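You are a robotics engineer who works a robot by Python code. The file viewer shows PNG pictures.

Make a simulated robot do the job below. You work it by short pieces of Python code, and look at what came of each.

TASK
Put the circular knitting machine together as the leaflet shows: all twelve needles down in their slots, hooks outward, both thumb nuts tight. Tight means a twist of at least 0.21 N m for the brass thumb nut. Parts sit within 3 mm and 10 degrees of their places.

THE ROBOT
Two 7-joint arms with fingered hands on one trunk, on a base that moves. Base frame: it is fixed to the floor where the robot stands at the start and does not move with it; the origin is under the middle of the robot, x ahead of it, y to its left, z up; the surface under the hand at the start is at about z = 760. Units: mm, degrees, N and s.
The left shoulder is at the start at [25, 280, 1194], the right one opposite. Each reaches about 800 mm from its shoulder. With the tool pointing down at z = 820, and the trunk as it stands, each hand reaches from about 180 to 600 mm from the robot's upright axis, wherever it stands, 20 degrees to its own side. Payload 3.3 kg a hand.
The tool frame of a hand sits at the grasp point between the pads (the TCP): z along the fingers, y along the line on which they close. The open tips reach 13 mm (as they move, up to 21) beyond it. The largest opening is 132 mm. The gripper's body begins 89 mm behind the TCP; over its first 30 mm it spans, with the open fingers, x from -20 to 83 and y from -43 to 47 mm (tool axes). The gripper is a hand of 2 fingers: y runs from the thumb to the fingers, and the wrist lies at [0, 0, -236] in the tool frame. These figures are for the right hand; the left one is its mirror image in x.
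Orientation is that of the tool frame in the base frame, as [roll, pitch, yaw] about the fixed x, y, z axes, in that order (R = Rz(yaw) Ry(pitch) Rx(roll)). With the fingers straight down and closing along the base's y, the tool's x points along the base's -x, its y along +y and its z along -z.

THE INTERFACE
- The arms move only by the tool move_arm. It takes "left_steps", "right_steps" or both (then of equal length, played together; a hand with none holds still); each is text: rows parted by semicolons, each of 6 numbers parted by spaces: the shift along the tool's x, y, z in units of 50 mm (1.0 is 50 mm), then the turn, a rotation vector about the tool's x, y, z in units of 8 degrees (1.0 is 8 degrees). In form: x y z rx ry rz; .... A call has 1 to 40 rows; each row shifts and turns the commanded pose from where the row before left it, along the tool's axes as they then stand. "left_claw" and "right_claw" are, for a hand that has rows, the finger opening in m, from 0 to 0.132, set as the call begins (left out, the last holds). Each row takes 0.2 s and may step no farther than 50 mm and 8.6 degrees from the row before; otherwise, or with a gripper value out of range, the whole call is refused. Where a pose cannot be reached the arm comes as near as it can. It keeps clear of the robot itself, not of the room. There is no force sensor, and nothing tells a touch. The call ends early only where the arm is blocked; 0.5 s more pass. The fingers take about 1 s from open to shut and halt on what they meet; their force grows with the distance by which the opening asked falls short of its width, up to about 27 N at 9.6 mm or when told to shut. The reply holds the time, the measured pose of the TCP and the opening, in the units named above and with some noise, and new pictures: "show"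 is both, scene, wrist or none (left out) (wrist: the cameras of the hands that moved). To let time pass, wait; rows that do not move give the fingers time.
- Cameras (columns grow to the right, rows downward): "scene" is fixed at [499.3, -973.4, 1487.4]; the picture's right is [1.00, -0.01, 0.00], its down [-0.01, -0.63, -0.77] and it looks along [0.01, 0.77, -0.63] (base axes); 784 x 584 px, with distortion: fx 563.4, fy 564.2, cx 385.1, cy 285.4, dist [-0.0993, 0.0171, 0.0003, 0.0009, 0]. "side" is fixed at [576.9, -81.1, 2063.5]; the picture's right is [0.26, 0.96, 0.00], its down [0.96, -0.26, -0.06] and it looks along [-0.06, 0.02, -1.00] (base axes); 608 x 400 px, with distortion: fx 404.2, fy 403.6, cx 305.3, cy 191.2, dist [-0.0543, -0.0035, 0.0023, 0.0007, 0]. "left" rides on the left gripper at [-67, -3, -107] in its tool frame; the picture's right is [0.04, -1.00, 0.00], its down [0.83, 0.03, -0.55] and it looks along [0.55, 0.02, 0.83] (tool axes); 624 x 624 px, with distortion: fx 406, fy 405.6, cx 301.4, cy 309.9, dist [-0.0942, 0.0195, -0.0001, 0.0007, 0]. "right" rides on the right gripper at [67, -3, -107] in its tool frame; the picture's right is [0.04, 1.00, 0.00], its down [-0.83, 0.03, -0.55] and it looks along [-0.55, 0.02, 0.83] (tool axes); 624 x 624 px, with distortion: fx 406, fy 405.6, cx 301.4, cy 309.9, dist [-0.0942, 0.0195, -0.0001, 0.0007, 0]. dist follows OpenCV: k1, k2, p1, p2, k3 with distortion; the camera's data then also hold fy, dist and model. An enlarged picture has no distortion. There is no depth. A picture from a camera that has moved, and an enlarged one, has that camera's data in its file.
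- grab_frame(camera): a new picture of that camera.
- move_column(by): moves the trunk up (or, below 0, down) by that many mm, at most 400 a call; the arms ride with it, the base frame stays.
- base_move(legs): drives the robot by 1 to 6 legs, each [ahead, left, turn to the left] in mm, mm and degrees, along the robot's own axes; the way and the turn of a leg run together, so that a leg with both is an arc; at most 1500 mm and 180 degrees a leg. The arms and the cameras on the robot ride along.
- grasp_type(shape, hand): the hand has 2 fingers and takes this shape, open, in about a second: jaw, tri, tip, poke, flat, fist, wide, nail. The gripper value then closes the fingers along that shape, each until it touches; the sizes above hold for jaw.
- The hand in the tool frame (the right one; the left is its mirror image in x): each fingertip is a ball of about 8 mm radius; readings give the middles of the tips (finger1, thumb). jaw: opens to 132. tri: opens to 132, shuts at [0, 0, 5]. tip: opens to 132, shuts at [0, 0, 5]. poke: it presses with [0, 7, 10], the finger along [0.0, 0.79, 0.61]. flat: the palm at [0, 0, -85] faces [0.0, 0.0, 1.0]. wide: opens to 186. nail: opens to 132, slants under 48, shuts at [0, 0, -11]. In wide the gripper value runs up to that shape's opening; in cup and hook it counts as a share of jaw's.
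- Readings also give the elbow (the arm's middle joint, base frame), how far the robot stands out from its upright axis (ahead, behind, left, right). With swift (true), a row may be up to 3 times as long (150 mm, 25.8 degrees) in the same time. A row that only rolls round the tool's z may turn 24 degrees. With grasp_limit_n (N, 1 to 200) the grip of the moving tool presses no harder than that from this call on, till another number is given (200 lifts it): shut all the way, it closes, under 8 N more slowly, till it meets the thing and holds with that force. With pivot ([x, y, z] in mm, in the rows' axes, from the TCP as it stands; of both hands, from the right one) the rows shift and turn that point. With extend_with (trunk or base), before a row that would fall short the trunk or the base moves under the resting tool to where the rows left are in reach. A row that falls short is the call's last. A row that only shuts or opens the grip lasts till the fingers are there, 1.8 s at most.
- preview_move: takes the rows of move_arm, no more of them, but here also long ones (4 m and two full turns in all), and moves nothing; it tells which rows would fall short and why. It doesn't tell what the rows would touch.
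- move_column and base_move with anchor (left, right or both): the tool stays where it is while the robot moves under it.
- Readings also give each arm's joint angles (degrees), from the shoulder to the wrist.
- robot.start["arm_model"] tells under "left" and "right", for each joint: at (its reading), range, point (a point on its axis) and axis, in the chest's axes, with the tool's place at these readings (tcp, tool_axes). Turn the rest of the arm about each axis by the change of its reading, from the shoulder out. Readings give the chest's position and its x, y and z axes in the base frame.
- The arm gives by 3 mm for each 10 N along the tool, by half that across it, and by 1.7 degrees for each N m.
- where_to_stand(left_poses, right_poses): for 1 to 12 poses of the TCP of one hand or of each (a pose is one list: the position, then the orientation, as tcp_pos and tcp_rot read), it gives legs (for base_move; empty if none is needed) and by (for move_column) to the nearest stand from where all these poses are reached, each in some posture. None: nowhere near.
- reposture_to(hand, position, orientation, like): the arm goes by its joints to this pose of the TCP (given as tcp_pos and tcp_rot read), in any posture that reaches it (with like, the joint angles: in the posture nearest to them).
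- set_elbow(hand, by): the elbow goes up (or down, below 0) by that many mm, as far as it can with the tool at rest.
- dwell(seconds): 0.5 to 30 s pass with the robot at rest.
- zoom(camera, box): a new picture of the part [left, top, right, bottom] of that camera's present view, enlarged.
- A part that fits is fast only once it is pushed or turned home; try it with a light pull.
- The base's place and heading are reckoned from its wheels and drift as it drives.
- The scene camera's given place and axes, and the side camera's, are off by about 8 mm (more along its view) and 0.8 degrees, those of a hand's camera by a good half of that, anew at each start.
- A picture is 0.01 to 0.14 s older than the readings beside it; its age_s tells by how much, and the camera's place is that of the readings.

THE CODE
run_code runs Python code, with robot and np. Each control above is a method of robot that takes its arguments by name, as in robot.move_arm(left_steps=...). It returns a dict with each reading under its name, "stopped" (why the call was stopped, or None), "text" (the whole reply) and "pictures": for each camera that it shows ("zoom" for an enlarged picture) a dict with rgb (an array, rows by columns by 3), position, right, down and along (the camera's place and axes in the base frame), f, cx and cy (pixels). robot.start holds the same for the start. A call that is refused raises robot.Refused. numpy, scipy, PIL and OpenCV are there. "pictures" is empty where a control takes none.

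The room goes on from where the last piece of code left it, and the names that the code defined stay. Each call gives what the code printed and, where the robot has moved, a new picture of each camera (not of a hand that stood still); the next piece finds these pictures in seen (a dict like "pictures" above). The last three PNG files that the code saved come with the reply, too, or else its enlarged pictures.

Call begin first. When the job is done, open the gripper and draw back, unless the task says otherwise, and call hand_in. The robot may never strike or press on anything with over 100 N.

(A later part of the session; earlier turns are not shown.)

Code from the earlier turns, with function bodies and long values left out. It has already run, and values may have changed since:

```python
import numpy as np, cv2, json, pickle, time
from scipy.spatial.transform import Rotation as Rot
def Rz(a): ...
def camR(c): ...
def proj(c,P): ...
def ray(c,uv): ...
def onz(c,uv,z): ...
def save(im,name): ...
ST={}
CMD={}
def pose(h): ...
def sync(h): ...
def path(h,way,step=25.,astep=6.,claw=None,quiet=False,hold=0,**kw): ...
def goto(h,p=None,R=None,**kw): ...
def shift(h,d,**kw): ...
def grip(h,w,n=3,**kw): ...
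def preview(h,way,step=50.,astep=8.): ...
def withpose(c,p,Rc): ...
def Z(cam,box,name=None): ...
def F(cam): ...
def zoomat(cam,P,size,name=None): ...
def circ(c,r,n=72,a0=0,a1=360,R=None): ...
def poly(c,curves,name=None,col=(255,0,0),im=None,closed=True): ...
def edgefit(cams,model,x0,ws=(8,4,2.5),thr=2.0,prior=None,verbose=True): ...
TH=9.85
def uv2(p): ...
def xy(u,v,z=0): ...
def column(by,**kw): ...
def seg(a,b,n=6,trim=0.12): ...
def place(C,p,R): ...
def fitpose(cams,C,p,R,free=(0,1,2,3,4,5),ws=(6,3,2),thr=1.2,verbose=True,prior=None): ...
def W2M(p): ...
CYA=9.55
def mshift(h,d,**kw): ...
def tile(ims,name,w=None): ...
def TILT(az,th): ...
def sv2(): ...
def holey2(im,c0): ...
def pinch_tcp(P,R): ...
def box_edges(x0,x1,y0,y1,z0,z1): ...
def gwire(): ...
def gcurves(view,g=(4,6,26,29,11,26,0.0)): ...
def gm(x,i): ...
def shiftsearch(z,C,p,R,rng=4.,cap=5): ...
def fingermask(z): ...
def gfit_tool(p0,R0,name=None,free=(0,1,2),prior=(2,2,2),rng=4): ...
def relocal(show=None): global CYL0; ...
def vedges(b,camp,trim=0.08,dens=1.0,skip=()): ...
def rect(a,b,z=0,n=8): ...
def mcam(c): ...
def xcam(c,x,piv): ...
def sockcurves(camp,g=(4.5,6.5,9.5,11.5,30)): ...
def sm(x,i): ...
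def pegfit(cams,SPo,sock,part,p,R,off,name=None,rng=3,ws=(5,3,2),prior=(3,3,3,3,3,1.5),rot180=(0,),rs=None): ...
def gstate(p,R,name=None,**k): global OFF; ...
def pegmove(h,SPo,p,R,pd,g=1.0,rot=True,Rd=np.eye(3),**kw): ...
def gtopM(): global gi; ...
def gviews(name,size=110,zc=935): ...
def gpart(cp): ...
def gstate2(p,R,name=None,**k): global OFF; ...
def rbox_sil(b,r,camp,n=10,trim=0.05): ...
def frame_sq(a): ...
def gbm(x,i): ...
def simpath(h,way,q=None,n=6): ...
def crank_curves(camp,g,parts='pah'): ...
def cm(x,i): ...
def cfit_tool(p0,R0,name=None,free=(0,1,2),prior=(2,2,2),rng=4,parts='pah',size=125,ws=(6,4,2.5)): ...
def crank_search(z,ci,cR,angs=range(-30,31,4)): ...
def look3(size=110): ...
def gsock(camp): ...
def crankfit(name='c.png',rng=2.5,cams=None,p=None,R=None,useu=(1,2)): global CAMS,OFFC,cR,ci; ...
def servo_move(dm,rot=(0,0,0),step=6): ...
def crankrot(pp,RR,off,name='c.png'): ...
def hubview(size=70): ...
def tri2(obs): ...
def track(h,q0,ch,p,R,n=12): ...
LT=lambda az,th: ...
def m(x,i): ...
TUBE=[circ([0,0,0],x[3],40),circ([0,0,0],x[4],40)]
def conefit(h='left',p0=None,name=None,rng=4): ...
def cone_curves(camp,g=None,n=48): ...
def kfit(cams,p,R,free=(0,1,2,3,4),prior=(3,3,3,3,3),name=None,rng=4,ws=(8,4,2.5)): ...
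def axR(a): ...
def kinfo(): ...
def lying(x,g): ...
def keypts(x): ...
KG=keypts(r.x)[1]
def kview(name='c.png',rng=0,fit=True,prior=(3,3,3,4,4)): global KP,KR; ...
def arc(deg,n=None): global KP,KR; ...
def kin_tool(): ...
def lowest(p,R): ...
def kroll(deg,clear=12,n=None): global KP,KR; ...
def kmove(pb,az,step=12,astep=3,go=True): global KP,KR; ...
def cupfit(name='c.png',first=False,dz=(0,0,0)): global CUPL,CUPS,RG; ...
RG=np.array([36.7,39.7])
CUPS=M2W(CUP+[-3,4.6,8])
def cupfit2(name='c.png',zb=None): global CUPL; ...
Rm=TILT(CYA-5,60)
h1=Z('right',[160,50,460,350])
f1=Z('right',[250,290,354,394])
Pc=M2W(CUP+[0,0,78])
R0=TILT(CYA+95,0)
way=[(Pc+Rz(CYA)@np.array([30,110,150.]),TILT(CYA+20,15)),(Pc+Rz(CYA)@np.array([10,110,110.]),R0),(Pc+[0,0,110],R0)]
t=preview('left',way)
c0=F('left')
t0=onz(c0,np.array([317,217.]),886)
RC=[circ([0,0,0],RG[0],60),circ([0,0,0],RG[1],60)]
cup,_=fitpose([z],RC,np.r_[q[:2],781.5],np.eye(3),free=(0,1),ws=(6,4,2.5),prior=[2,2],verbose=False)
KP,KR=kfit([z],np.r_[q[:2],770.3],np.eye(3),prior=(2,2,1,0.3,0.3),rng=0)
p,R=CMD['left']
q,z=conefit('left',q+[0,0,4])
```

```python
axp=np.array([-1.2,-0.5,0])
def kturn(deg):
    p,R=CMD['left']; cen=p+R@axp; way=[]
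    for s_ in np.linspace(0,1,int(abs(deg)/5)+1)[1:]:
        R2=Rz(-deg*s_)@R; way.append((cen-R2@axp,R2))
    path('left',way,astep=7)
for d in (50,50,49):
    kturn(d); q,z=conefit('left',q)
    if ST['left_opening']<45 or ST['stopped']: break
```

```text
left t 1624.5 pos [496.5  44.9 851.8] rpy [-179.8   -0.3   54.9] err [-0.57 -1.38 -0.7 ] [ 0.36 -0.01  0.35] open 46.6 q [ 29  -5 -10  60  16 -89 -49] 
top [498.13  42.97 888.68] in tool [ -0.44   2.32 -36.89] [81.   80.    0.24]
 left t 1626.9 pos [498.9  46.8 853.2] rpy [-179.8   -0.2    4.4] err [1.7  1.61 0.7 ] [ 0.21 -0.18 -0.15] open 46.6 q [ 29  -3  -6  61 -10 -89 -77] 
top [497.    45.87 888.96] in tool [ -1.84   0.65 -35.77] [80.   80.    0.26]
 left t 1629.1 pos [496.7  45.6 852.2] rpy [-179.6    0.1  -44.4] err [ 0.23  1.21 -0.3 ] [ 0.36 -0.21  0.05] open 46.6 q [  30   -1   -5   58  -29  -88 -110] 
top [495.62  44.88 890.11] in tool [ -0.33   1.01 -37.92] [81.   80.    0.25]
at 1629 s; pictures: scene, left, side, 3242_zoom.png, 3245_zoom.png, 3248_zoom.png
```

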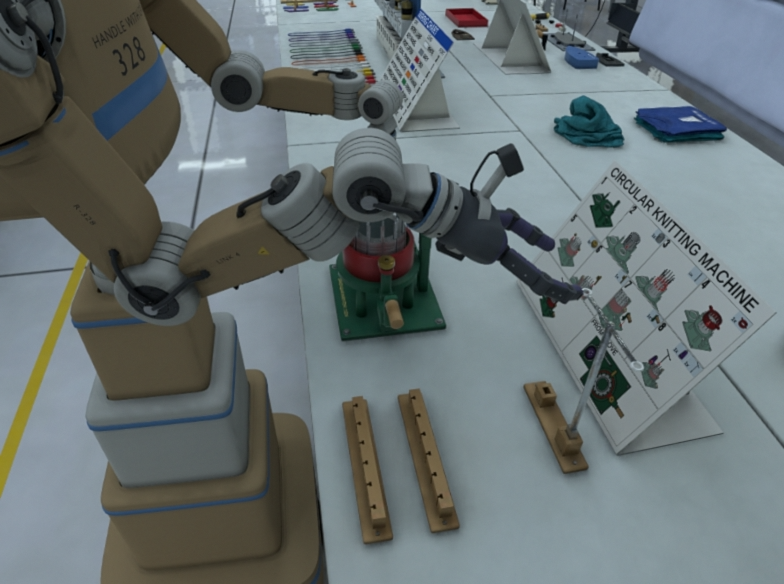

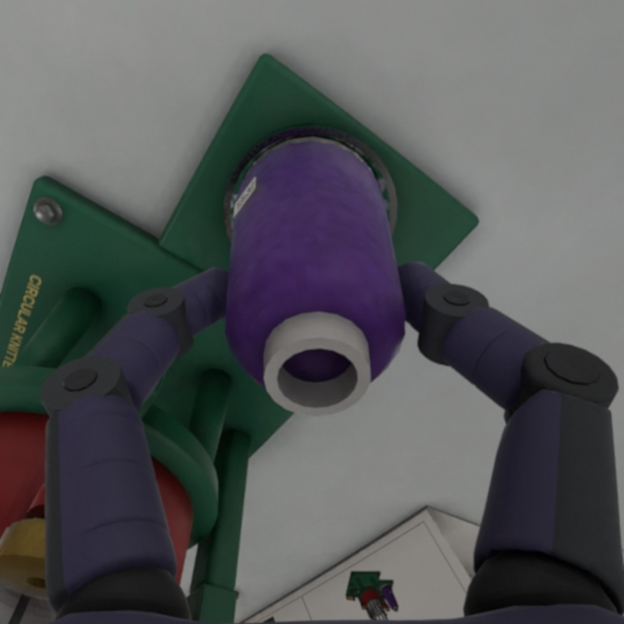

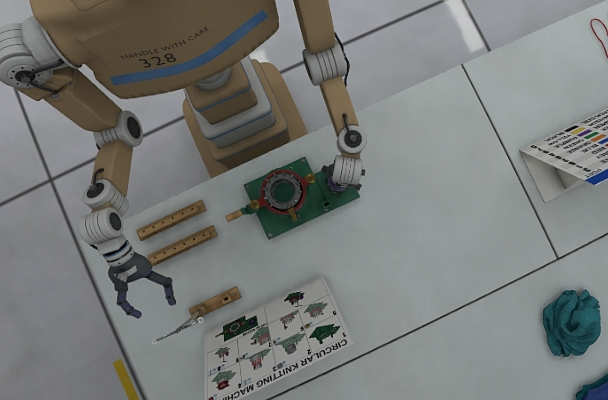

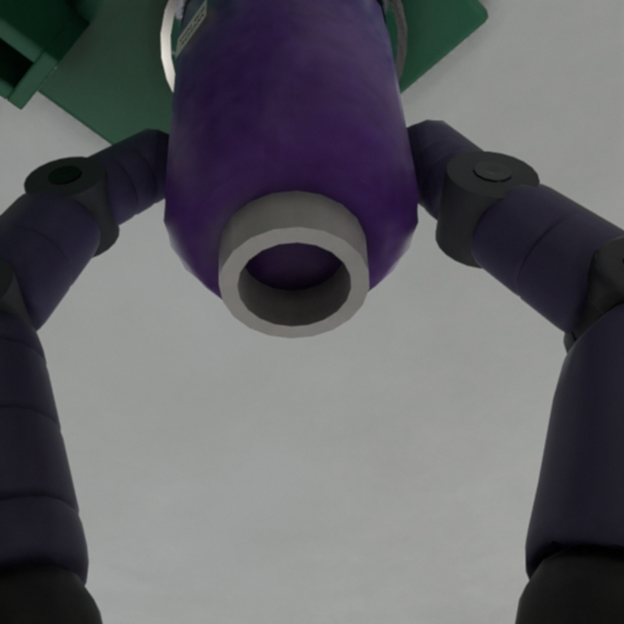

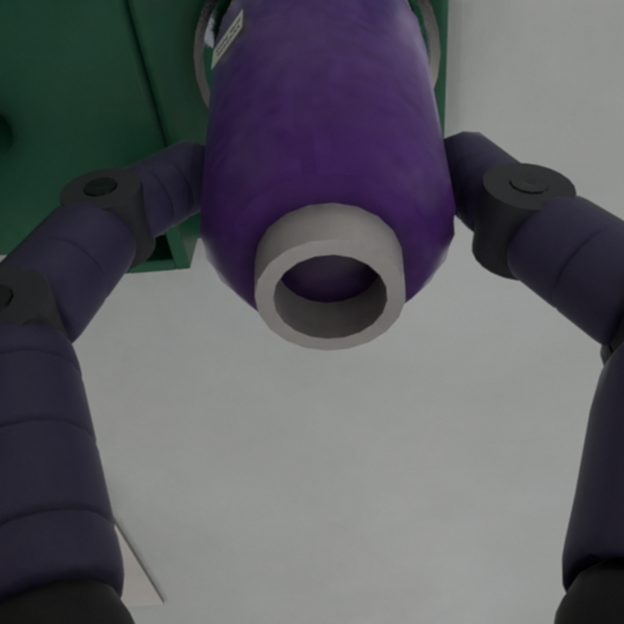

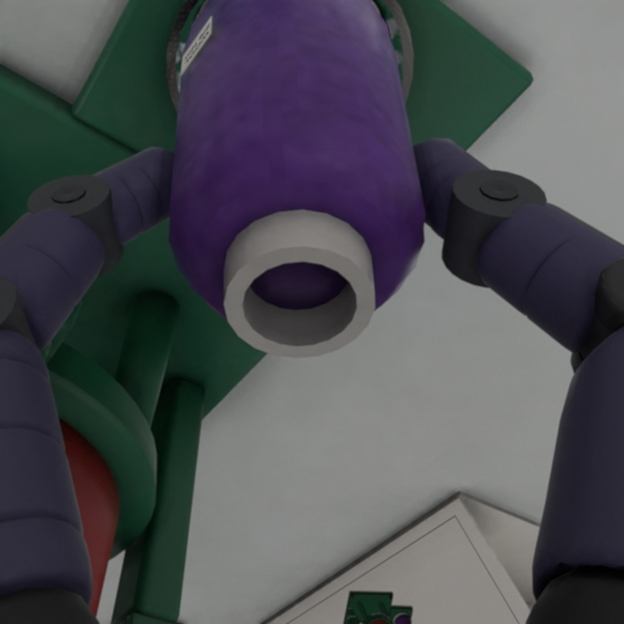

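```python
def relcup(name='c.png',lift=3.5):
    global cup
    z=zoomat('left',np.r_[cup[:2],825],150)
    c2,_=fitpose([z],RC,cup,np.eye(3),free=(0,1),ws=(8,4,2.5),prior=[2,2],verbose=False)
    tq=shiftsearch(z,TUBE,np.r_[cup[:2],886+lift],np.eye(3),4); tq,_=fitpose([z],TUBE,tq,np.eye(3),free=(0,1,2),ws=(5,3,2),prior=[2,2,1],verbose=False)
    pt,Rt=pose('left'); a0=np.degrees(np.arctan2(-Rt[1,0],-Rt[0,0]))
    FL=[circ([0,0,0],KG[0],40,a0-65,a0+65)]
    fq,_=fitpose([z],FL,np.r_[c2[:2],tq[2]-KG[8]+KG[1]],np.eye(3),free=(0,1),ws=(7,4,2.5),prior=[2,2],verbose=False)
    print('top-cup',(W2M(tq)-W2M(c2)),'flange-cup',(W2M(fq)-W2M(c2))[:2])
    tile([poly(z,place(RC,c2,np.eye(3))+place(TUBE,tq,np.eye(3))+place(FL,fq,np.eye(3)),closed=False),z['rgb']],name)
    return (tq-c2)[:2],(fq-c2)[:2]
dt,df=relcup()
```

```text
top-cup [ -4.57  -0.9  108.57] flange-cup [-3.68 -0.17]
at 1629 s; pictures: c.png
```

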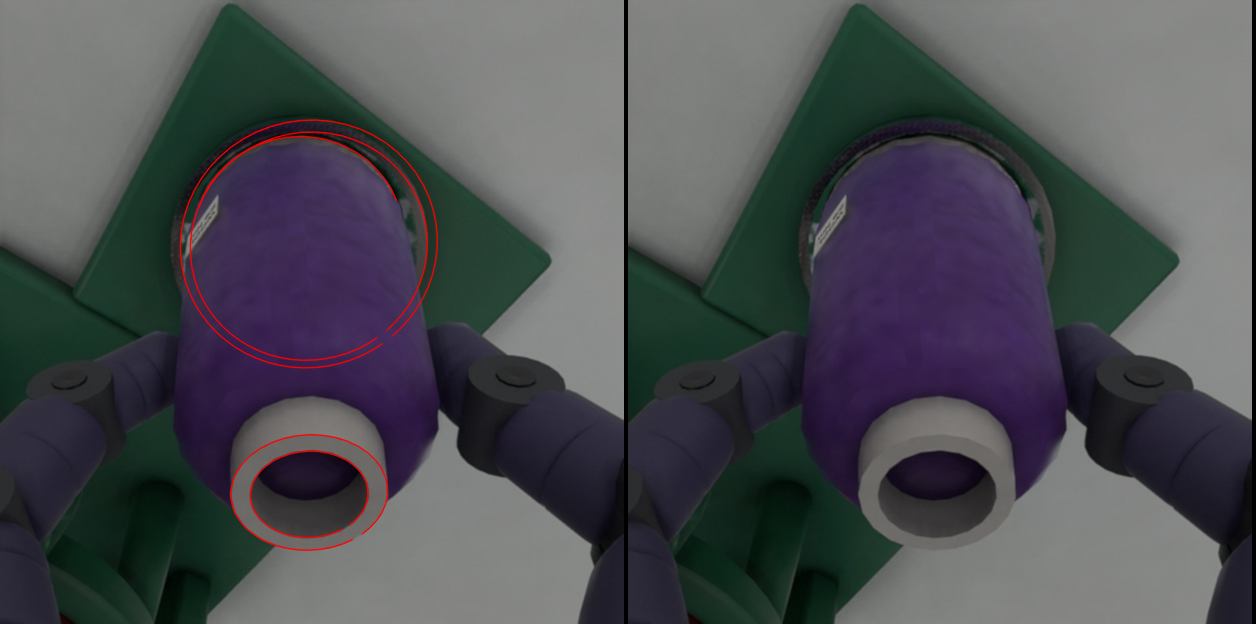

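```python
pt,Rt=pose('left'); cup0=cup.copy(); cup=cup+Rt[:,1]*3.1
def relcup(name='c.png',lift=3.5):
    global cup
    z=zoomat('left',np.r_[cup[:2],825],150)
    pt,Rt=pose('left'); a0=np.degrees(np.arctan2(-Rt[1,0],-Rt[0,0]))
    RA=[circ([0,0,0],RG[1],60,a0-105,a0+105),circ([0,0,0],RG[0],40,a0-60,a0+60)]
    c2=shiftsearch(z,RA,cup,np.eye(3),2); c2=onz(z,proj(z,c2)[0],781.5)
    c2,_=fitpose([z],RA,c2,np.eye(3),free=(0,1),ws=(4,2.5),prior=[2,2],verbose=False); cup=c2
    tq=shiftsearch(z,TUBE,np.r_[cup[:2],886+lift],np.eye(3),4); tq,_=fitpose([z],TUBE,tq,np.eye(3),free=(0,1,2),ws=(5,3,2),prior=[2,2,1],verbose=False)
    FL=[circ([0,0,0],KG[0],40,a0-65,a0+65)]
    fq,_=fitpose([z],FL,np.r_[c2[:2],tq[2]-KG[8]+KG[1]],np.eye(3),free=(0,1),ws=(7,4,2.5),prior=[2,2],verbose=False)
    print('top-cup',(W2M(tq)-W2M(c2)),'flange-cup',(W2M(fq)-W2M(c2))[:2])
    tile([poly(z,place(RA,c2,np.eye(3))+place(TUBE,tq,np.eye(3))+place(FL,fq,np.eye(3)),closed=False),z['rgb']],name)
    return (tq-c2)[:2],(fq-c2)[:2]
dt,df=relcup()
```

```text
top-cup [ -2.06   0.79 108.57] flange-cup [-1.49  1.49]
at 1629 s; pictures: c.png
```

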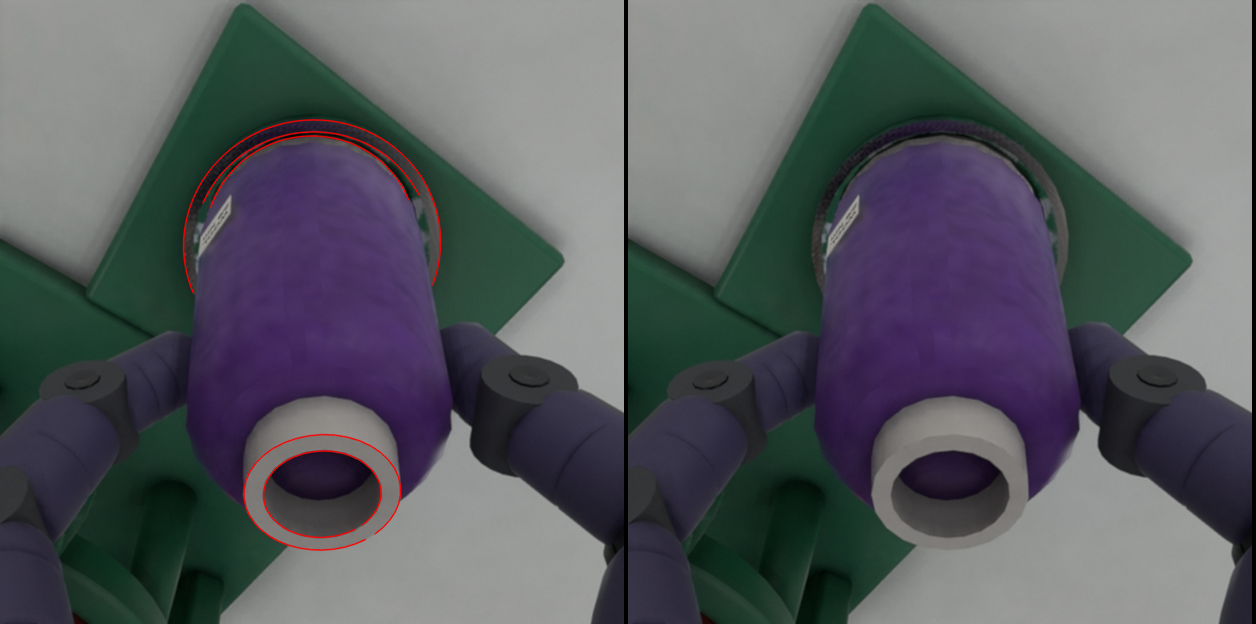

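```python
for it in range(3):
    d=(dt+df)/2
    if np.linalg.norm(d)<0.9: break
    shift('left',np.r_[-d*0.8,0]); dt,df=relcup()
shift('left',[0,0,-4.5],step=1.5); dt,df=relcup(lift=0)
```

```text
left t 1629.6 pos [499.6  45.  852.9] rpy [-179.6    0.1  -44.3] err [1.57 1.27 0.4 ] [ 0.36 -0.21  0.15] open 46.6 q [  31   -1   -5   58  -28  -88 -109] 
top-cup [ -0.36   0.11 107.63] flange-cup [0.06 0.57]
 left t 1630.4 pos [497.7  45.  848.8] rpy [-179.5    0.1  -44.2] err [-0.33  1.27  0.8 ] [ 0.43 -0.28  0.25] open 46.6 q [  31   -1   -6   57  -28  -87 -109] 
top-cup [  0.11  -0.84 102.71] flange-cup [-0.36 -0.2 ]
at 1630 s; pictures: scene, left, side, c.png
```

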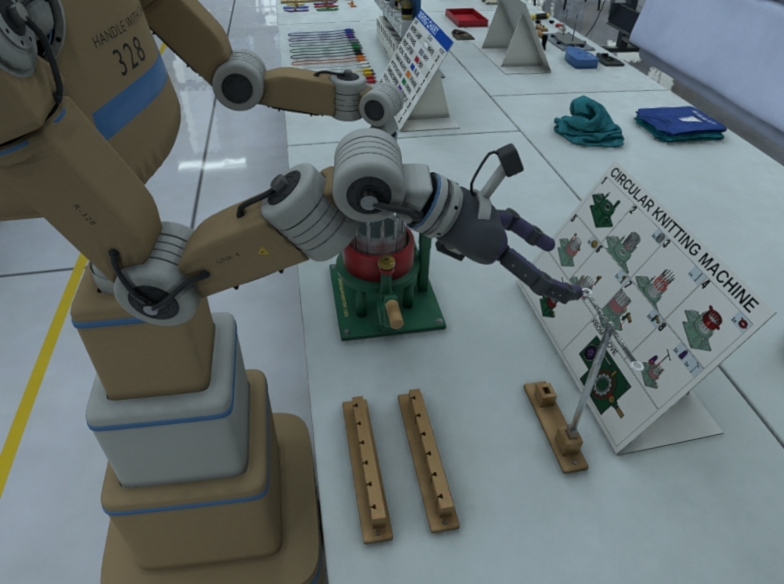

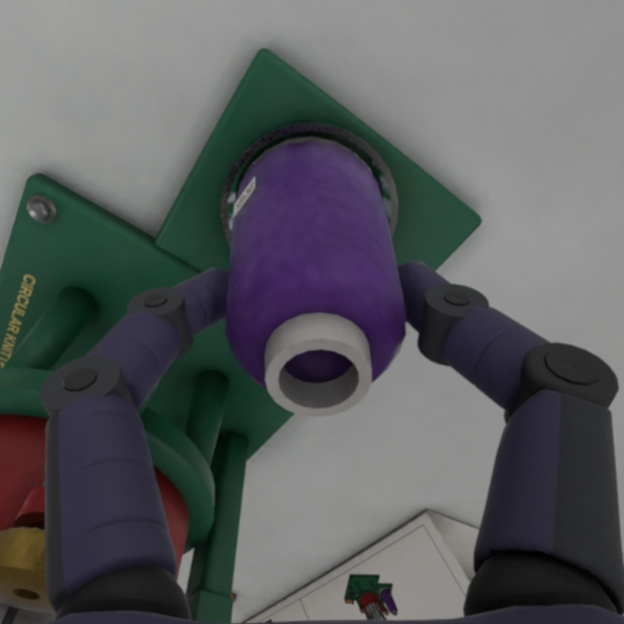

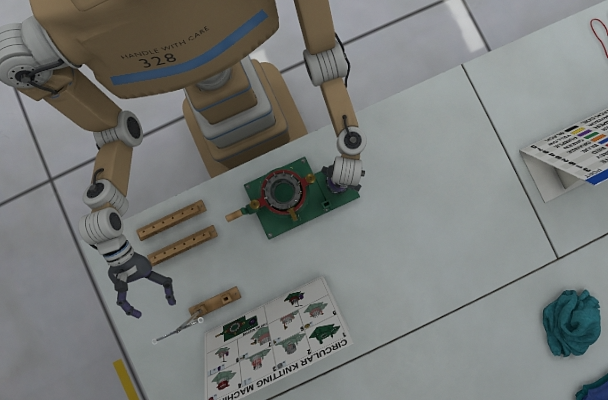

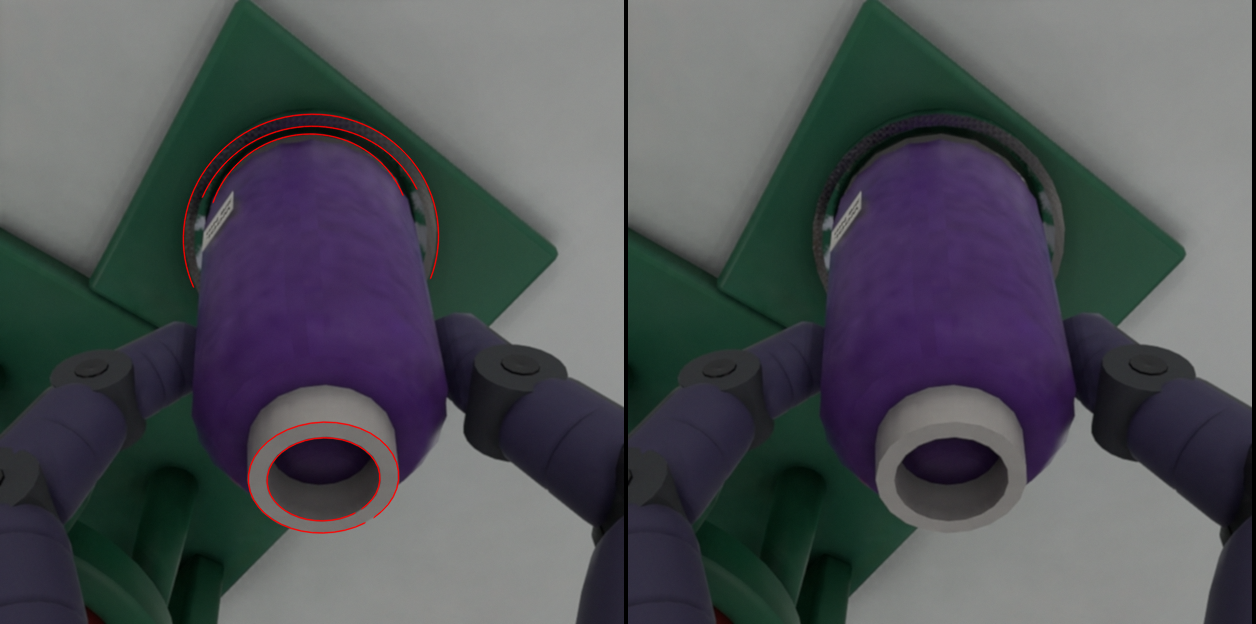

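```python
grip('left',70,n=5)
p,R=CMD['left']
way=[(p+[0,0,75],R),(p+Rz(CYA)@np.array([20,90,110.]),TILT(CYA-40,15)),(xy(550,90,1060),TILT(CYA-10,45))]
t=preview('left',way); print(t)
path('left',way[:1],step=10)
if 'every row' in t: path('left',way[1:])
def conecheck():
    s=zoomat('side',CUPS+[0,0,30],110)
    tp=shiftsearch(s,TUBE,CUPS+[0,0,-10+KG[8]],np.eye(3),5); tp=onz(s,proj(s,tp)[0],CUPS[2]-10.5+KG[8]); tp,_=fitpose([s],TUBE,tp,np.eye(3),free=(0,1),ws=(4,2.5),prior=[2,2],verbose=False)
    print('top vs cup',(W2M(tp)-W2M(CUPS))[:2])
    save(poly(s,place(TUBE,tp,np.eye(3))+[circ(CUPS,RG[0],60),circ(CUPS,RG[1],60)],closed=False),'c.png'); return s,tp
s,tp=conecheck()
```

```text
left t 1632.4 pos [497.7  45.1 848.7] rpy [-179.5    0.1  -44.2] err [-0.33  1.37  0.7 ] [ 0.43 -0.28  0.25] open 70.5 q [  31   -1   -6   57  -28  -87 -109] 
every row is in reach
left fingertips at the last pose, as now bent (base frame): [[529.0, 140.0, 1057.0], [530.0, 227.0, 1058.0]]
 left t 1634.5 pos [499.3  43.8 923.5] rpy [-179.5    0.1  -44.2] err [1.27 0.07 0.5 ] [ 0.43 -0.28  0.25] open 70.5 q [  30   -6    4   73  -33 -104 -111] 
 left t 1638.4 pos [ 523.   174.3 1044.2] rpy [-178.   -39.9   -6.9] err [ -3.5   -8.46 -15.8 ] [ 1.8  5.  -5.1] open 70.5 q [  24  -11   22  109   37  -95 -163] 
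top vs cup [-0.37  0.2 ]
at 1638 s; pictures: scene, left, side, c.png
```

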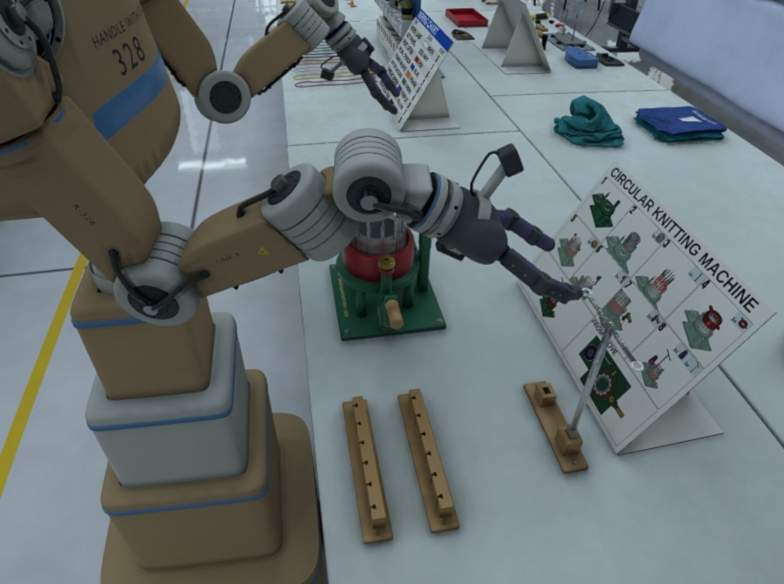

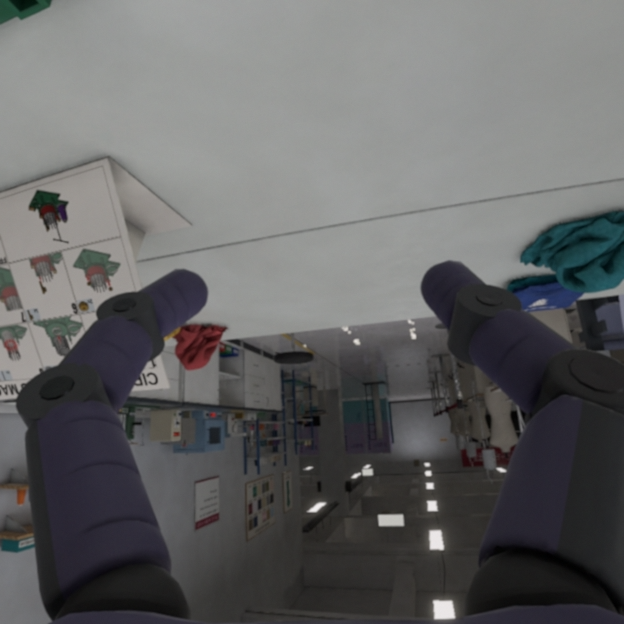

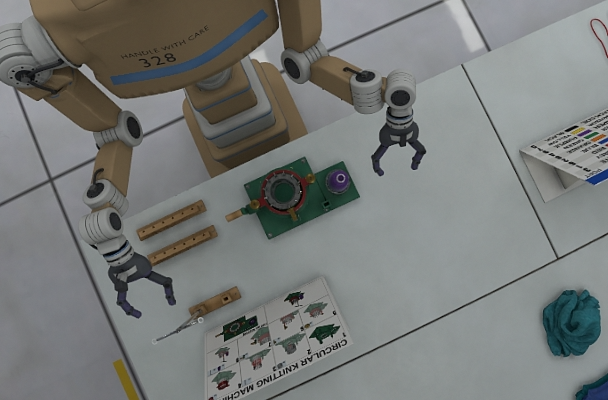

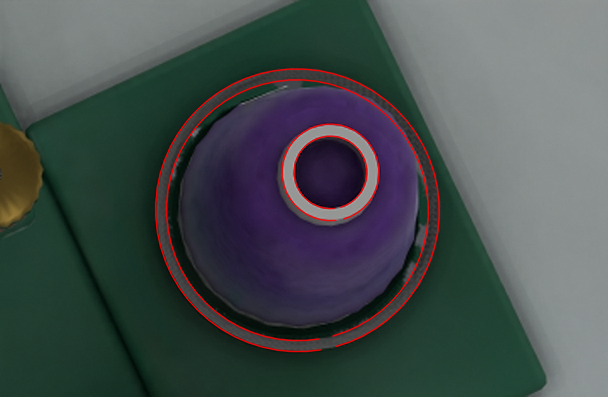

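```python
sync('left')
goto('right',xy(610,-596,975),Rm,step=15)
c0=F('right')
h2=Z('right',[120,0,500,380]); f2=zoomat('right',xy(677,-598,805),70)
tile([h2['rgb'],f2['rgb']],'c.png')
```

```text
right t 1640.9 pos [ 705.5 -483.1  975. ] rpy [179.6 -60.3   4.9] err [ 2.53 -0.24 -0.  ] [-0.17 -0.32  0.  ] open 69.9 q [ 12  -5  15  87  -6 -38  82]
at 1641 s; pictures: scene, right, side, c.png
```

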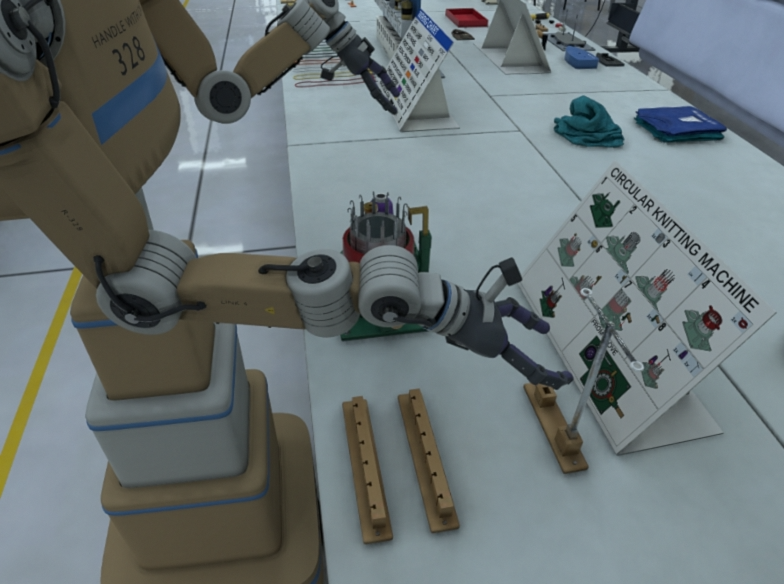

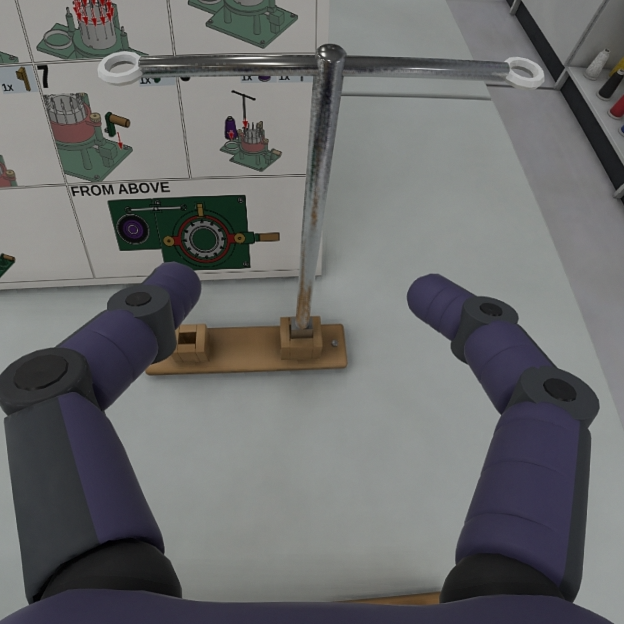

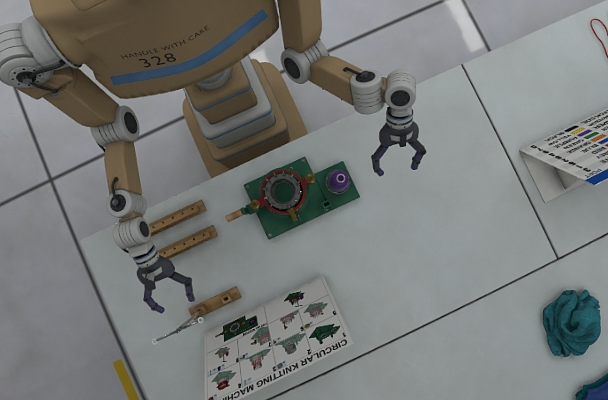

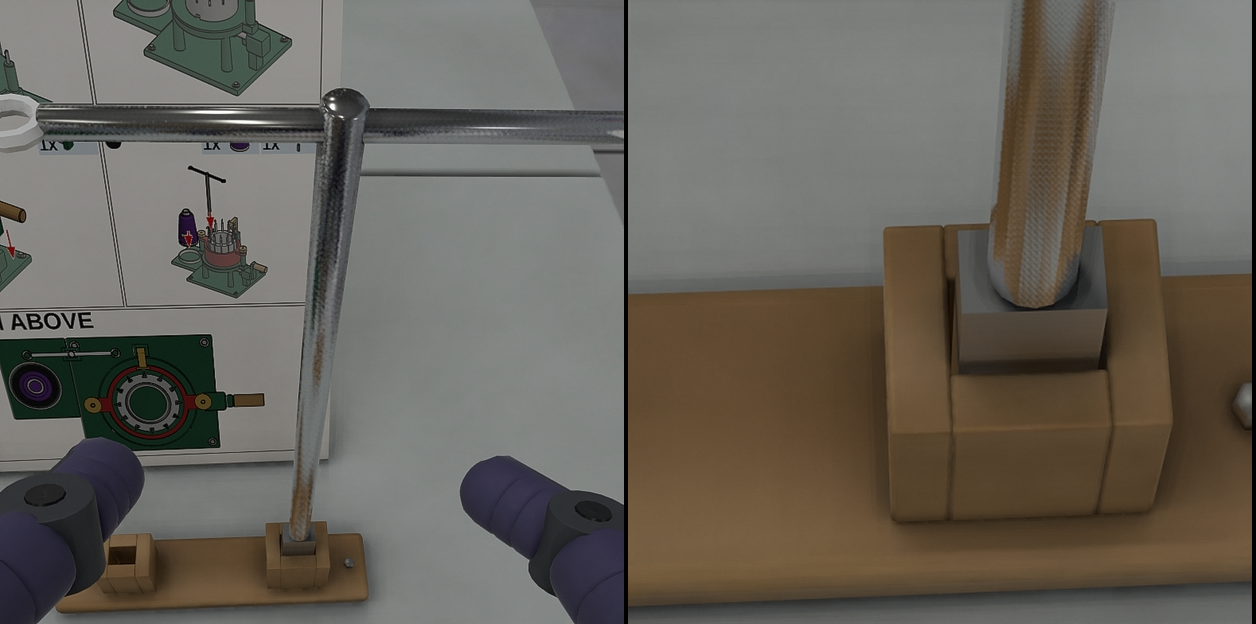

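```python
T=lambda a,b,ca=h1,cb=c0: tri2([(ca,a),(cb,b)])
ball=T((318,309),(331,58)); rl=T((61,316),(121,67)); rr=T((565,310),(524,71))
print('ball',uv2(ball),'rings',uv2(rl),uv2(rr),np.linalg.norm(rl-rr))
for a_,b_ in [((872-628,331),(959-628,313)),((974-628,329),(1107-628,308)),((871-628,271),(959-628,231)),((970-628,269),(1103-628,227)),((824-628,410),(888-628,433)),((1019-628,404),(1172-628,423)),((827-628,465),(893-628,521))]:
    print(uv2(T(a_,b_,f1,f2)))
sc=zoomat('scene',xy(680,-604,900),330); save(sc['rgb'],'c.png')
```

```text
ball [ 677.46 -608.27 1016.97] rings [ 680.78 -541.53 1013.31] [ 676.96 -674.63 1014.78] 133.1667939853596
[ 668.11 -599.23  825.46]
[ 665.48 -614.41  830.94]
[ 682.7  -600.22  814.53]
[ 679.77 -615.68  820.24]
[ 662.55 -591.48  805.97]
[ 658.45 -621.86  815.43]
[ 668.77 -592.29  758.71]
at 1641 s; pictures: c.png
```

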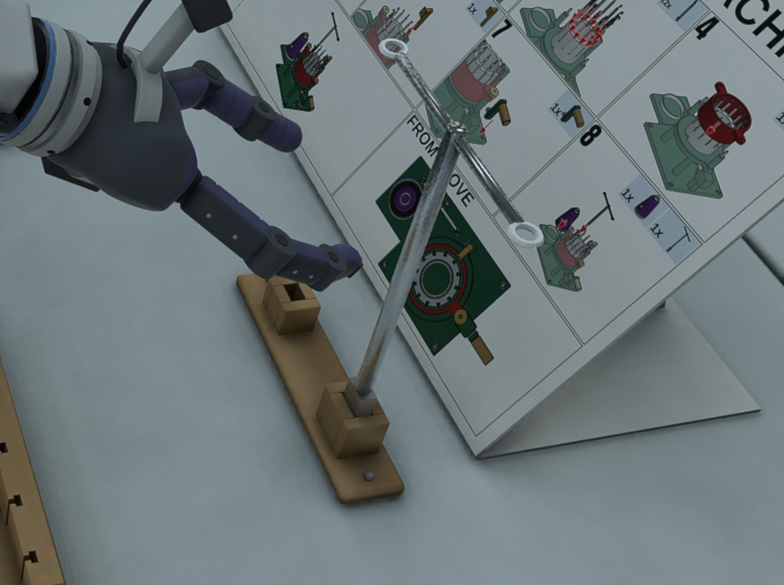

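```python
def perp(c,uv,P):
    o,v=ray(c,np.array(uv,float)); return o+v*((P-o)@v)-P
for uv,P in [((455,130),ball),((393,47),rl),((525,234),rr)]: print(perp(sc,uv,P))
sf=zoomat('scene',xy(675,-608,805),130)
save(sf['rgb'],'c.png')
```

```text
[ 8.73 -0.73  4.5 ]
[7.12 0.42 4.61]
[ 8.64 -1.21  4.29]
at 1641 s; pictures: c.png
```

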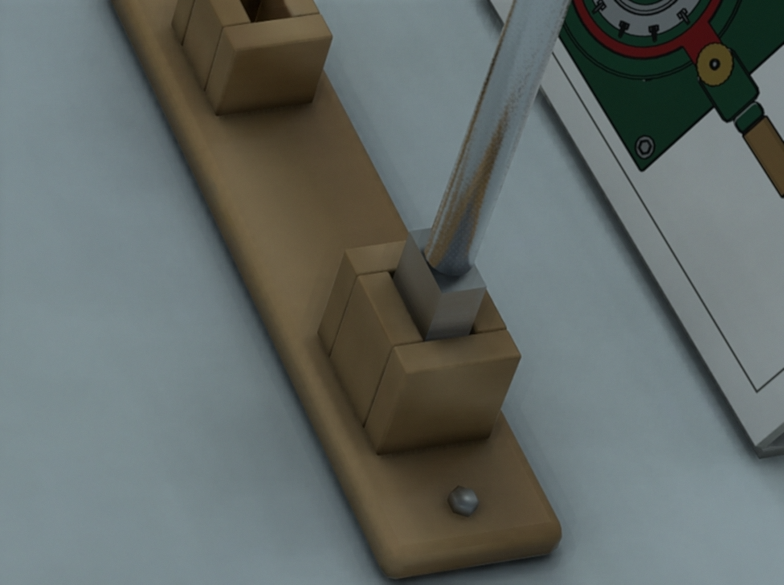

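```python
SO=np.array([8.3,-0.5,4.5]); sfo=withpose(sf,sf['position']-SO,camR(sf).T)
print(np.allclose(camR(sfo),camR(sf)))
for nm,a_,b_ in [('foot near-left',(331,313),(410,232)),('foot near-right',(479,308),(441,293)),('foot far-right',(475,227),(486,287)),('block near-right',(544,423),(394,347)),('block far-right',(528,219),(522,356)),('block near-left',(260,433),(346,250)),('block bottom near-right',(527,511),(378,452))]:
    print(nm,uv2(tri2([(f2,a_),(sfo,b_)])))
```

```text
True
foot near-left [ 673.57 -600.01  810.52]
foot near-right [ 672.86 -616.32  811.38]
foot far-right [ 682.74 -616.72  811.51]
block near-right [ 661.08 -622.97  804.76]
block far-right [ 690.66 -624.72  796.17]
block near-left [ 665.9  -591.72  794.97]
block bottom near-right [ 664.28 -624.52  767.74]
at 1641 s; pictures: none, as the robot has not moved
```

```python
open('lib32.py','w').write('''
MG=np.array([4.4,203.,2.9,66.5,7.6,4.9,8.15,42.])   # pole r, bar z, bar r, ring centre, ring r, foot a (u), foot b (v), foot length
def cyl_sil(p0,p1,r,camp,n):
    p0=np.array(p0,float); p1=np.array(p1,float); a=(p1-p0)/np.linalg.norm(p1-p0); w=camp-p0; w=w-a*(w@a); d=np.linalg.norm(w); w/=d; s=np.cross(a,w); c=r/d; k=np.sqrt(1-c*c)
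    return [seg(p0+r*(w*c+s*k*e),p1+r*(w*c+s*k*e),n) for e in (1,-1)]
def mast_curves(camp,g=None,parts='pbrf',depth=None):
    rp,zc,rc,L,rr,a,b,fl=MG if g is None else g; C=[]; fl=fl if depth is None else depth
    if 'p' in parts: C+=cyl_sil([0,0,12],[0,0,zc-12],rp,camp,40)
    if 'b' in parts: C+=cyl_sil([0,8,zc],[0,L-9,zc],rc,camp,14)+cyl_sil([0,-8,zc],[0,-L+9,zc],rc,camp,14)
    if 'r' in parts: C+=[circ([0,L,zc],rr,20,-50,230),circ([0,-L,zc],rr,20,130,410)]
    if 'f' in parts:
        sx=np.sign(camp[0]); sy=np.sign(camp[1])
        C+=[seg([sx*a,-b,0],[sx*a,b,0],8),seg([-a,b,0],[a,b,0],6),seg([-a,-b,0],[a,-b,0],6)]
        vis_x=abs(camp[0])>a; vis_y=abs(camp[1])>b
        cs=set()
        if vis_x: cs|={(sx,1),(sx,-1)}
        if vis_y: cs|={(1,sy),(-1,sy)}
        C+=[seg([i*a,j*b,-1],[i*a,j*b,-fl+1],max(4,int(fl/3))) for i,j in cs]
        if depth is None:
            if vis_x: C+=[seg([sx*a,-b,-fl],[sx*a,b,-fl],10)]
            if vis_y: C+=[seg([-a,sy*b,-fl],[a,sy*b,-fl],6)]
    return C
''')
exec(open('lib32.py').read())
MPo=xy(678,-608.3,811); MRo=Rz(TH-1.6)
hh=zoomat('right',MPo+[0,0,150],230); hh['mask']=fingermask(hh)
cams=[h1,hh,f2,sfo]; parts=['pbr','pbr','pf','pf']
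def m(x,i):
    g=MG.copy(); g[:7]=x[6:13]; R=Rot.from_rotvec(x[3:6],degrees=True).as_matrix()@MRo; p=MPo+x[:3]
    return place(mast_curves(MRo.T@(cams[i]['position']-MPo),g,parts[i],depth=12),p,R)
x=edgefit(cams,m,np.r_[np.zeros(6),MG[:7]],ws=(6,4,2.5),thr=1.0,prior=[2,2,1,1,1,2,.5,2,.5,1,1,.5,.5])
tile([poly(c,m(x,i),closed=False) for i,c in enumerate(cams[:3])],'c.png')
MG[:7]=x[6:13]; MRo=Rot.from_rotvec(x[3:6],degrees=True).as_matrix()@MRo; MPo=MPo+x[:3]; print(uv2(MPo),MG,MRo[:,2])
```

```text
fit [ -0.24  -0.22   0.35  -0.19  -0.05   0.51   4.95 202.92   3.02  65.83   7.73   5.78   8.1 ] n 420 med 0.44
[ 677.72 -608.47  811.35] [  4.95 202.92   3.02  65.83   7.73   5.78   8.1   42.  ] [-0.  0.  1.]
at 1641 s; pictures: c.png
```

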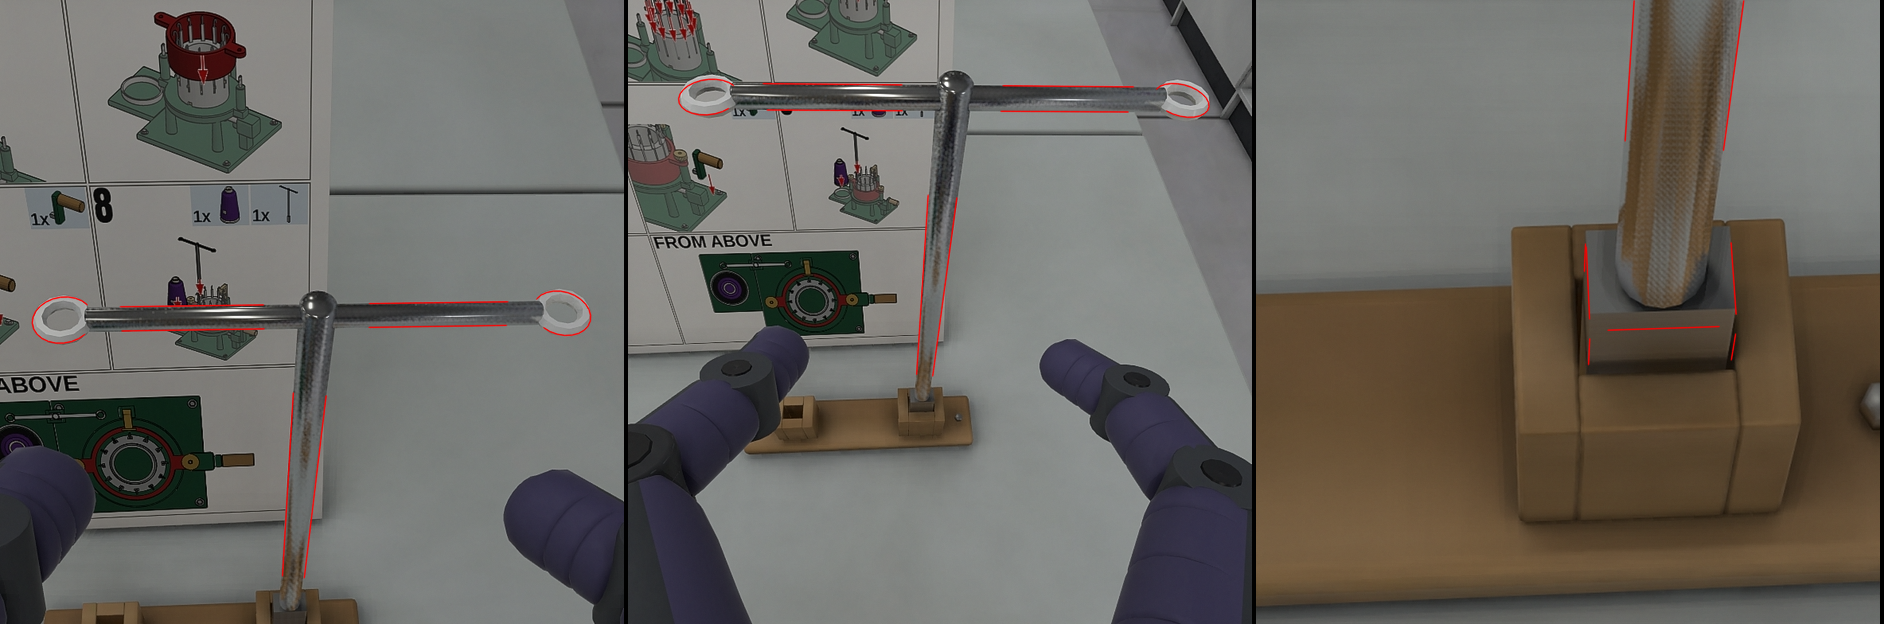

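```python
MG[0]=4.75; MG[5]=5.0
HM=156.
def mfit(name='c.png',parts='pbrf',depth=12,rng=0,prior=(2,2,2,1.5,1.5,2),foot=True):
    global MPo,MRo
    zs=[zoomat('right',MPo+MRo[:,2]*185,190)]
    if foot: zs.append(zoomat('right',MPo+MRo[:,2]*(-5),70))
    for z in zs: z['mask']=fingermask(z)
    CC=[mast_curves(MRo.T@(z['position']-MPo),MG,pp_,depth=depth) for z,pp_ in zip(zs,['pbr','pf'])]
    cen=MPo+MRo[:,2]*HM
    def m(x,i):
        R=Rot.from_rotvec(x[3:6],degrees=True).as_matrix()@MRo; return place(CC[i],cen+x[:3]-R[:,2]*HM,R)
    x=edgefit(zs,m,np.zeros(6),ws=(10,6,4,2.5),thr=1.0,prior=list(prior),verbose=False)
    if name: tile([poly(z,m(x,i),closed=False) for i,z in enumerate(zs)],name)
    MRo=Rot.from_rotvec(x[3:6],degrees=True).as_matrix()@MRo; MPo=cen+x[:3]-MRo[:,2]*HM
    pt,Rt=pose('right'); mid=pt+Rt@np.array(ST['right_fingertips']).mean(0); e=MRo.T@(mid-MPo)
    print('mast foot top',uv2(MPo),'turn',Rot.from_matrix(Rz(-CYA)@MRo).as_rotvec(degrees=True),' fingertips mid in mast frame',e.round(1),ST['right_opening'])
    return e
P=MPo+MRo[:,2]*HM; pg=P-Rm[:,2]*4.5
path('right',[(pg-Rz(CYA-5)@np.array([25,0,0]),Rm),(pg,Rm)],step=8,claw=40)
e=mfit()
```

```text
right t 1643.2 pos [ 770.2 -482.4  969.9] rpy [179.6 -60.1   5. ] err [2.39 0.96 0.31] [-0.19 -0.12  0.1 ] open 40.7 q [ 26  -2  15  66  -4 -31  80] 
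mast foot top [ 676.78 -607.7   811.47] turn [-0.05  0.56 -0.57]  fingertips mid in mast frame [  2.1   0.6 155.7] 40.7
at 1643 s; pictures: scene, right, side, c.png
```

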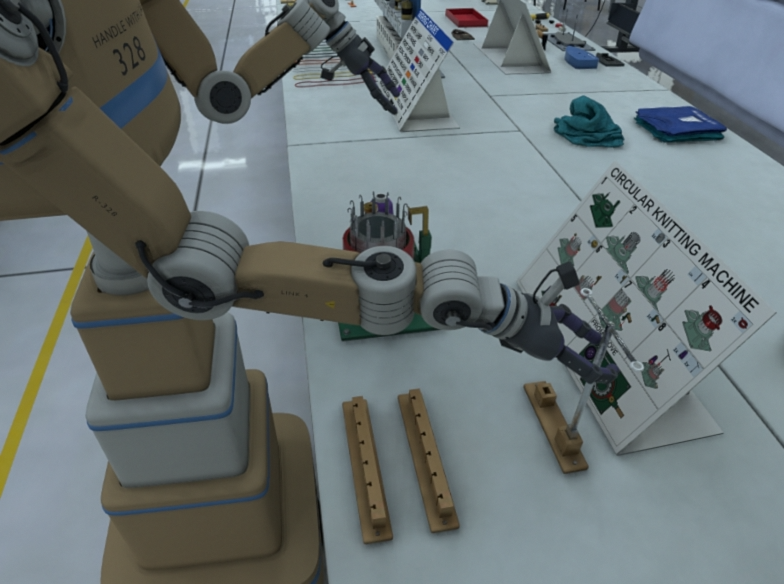

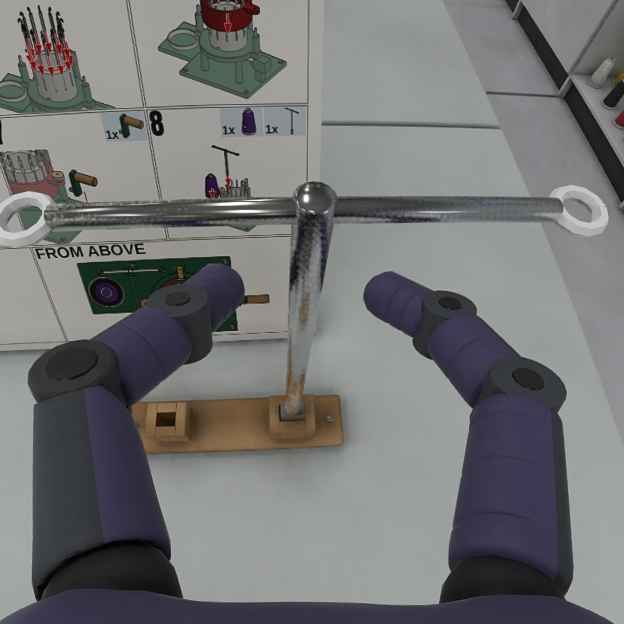

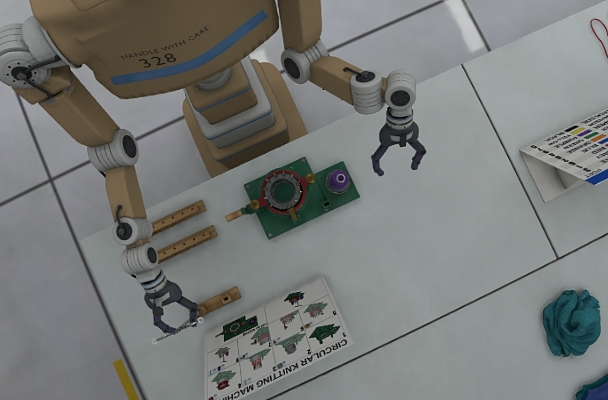

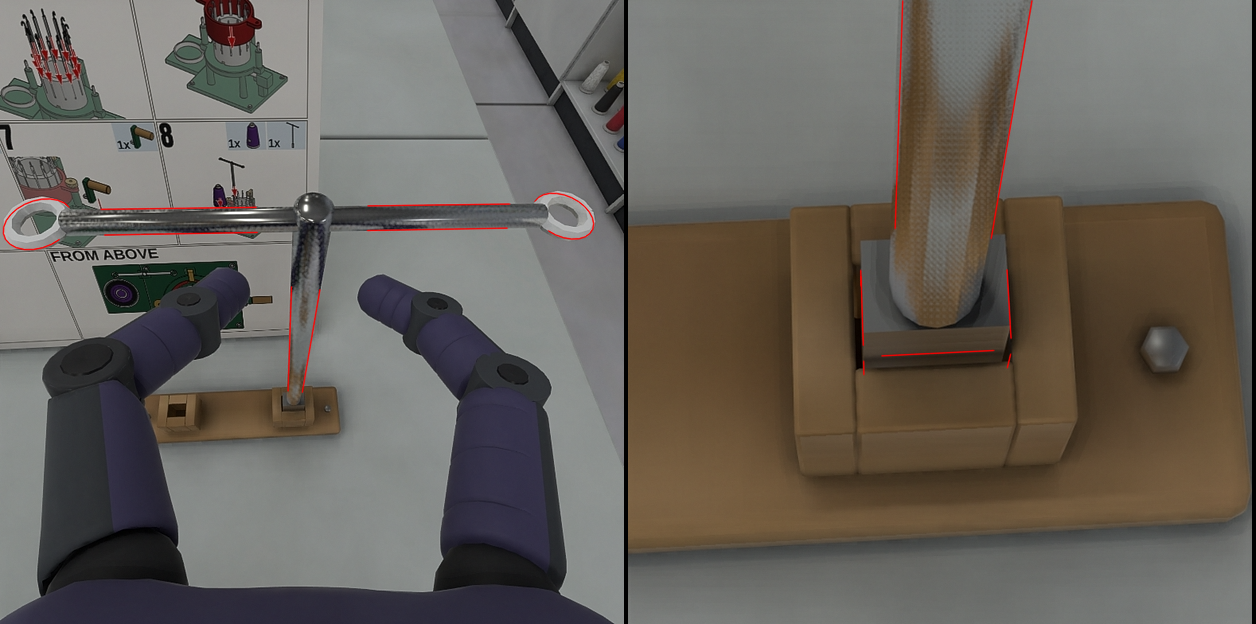

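```python
mshift('right',[-1.5,-0.5,0],claw=22,hold=3)
MPo=MPo+MRo[:,2]*HM; MRo=Rz(CYA-0.6); MPo=MPo-MRo[:,2]*HM
e=mfit(None,foot=False,prior=(2,2,2,0.3,0.2,2))
if np.hypot(e[0],e[1])>0.9:
    mshift('right',[-e[0]*0.8,-e[1]*0.8,0]); e=mfit(None,foot=False,prior=(2,2,2,0.3,0.2,2))
grip('right',0,n=5,grasp_limit_n=4); grip('right',0,n=3,grasp_limit_n=14)
e=mfit(foot=False,prior=(2,2,2,0.5,0.5,2)); print(ST['right_fingertips'])
```

```text
right t 1644.5 pos [ 768.7 -486.1  970. ] rpy [179.6 -60.1   5. ] err [ 2.28 -2.    0.41] [-0.19 -0.12  0.1 ] open 22.0 q [ 26  -2  15  66  -5 -32  80] 
mast foot top [ 678.89 -607.06  810.32] turn [ 0.16 -0.07 -0.51]  fingertips mid in mast frame [ -1.1  -3.5 157.8] 22.0
 right t 1645.0 pos [ 768.9 -480.6  970.7] rpy [179.6 -60.1   5. ] err [2.11 0.59 1.11] [-0.19 -0.12  0.1 ] open 22.0 q [ 26  -2  15  66  -4 -31  80] 
mast foot top [ 677.72 -607.99  811.08] turn [ 0.02 -0.08 -0.46]  fingertips mid in mast frame [  1.1   2.5 157.7] 22.0
 right t 1647.0 pos [ 769.  -480.7  970.7] rpy [179.6 -60.1   5. ] err [2.21 0.49 1.11] [-0.19 -0.12  0.1 ] open 1.8 q [ 26  -2  15  66  -4 -32  80] 
 right t 1647.7 pos [ 769.  -480.7  970.7] rpy [179.6 -60.1   5. ] err [2.21 0.49 1.11] [-0.19 -0.12  0.1 ] open 1.3 q [ 26  -2  15  66  -4 -32  80] 
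mast foot top [ 664.79 -606.08  813.47] turn [1.47 2.59 0.73]  fingertips mid in mast frame [  6.3   6.2 156.1] 1.3
[[0.1, 4.0, 3.1], [-0.1, -7.1, 2.8]]
at 1648 s; pictures: scene, right, side, c.png
```

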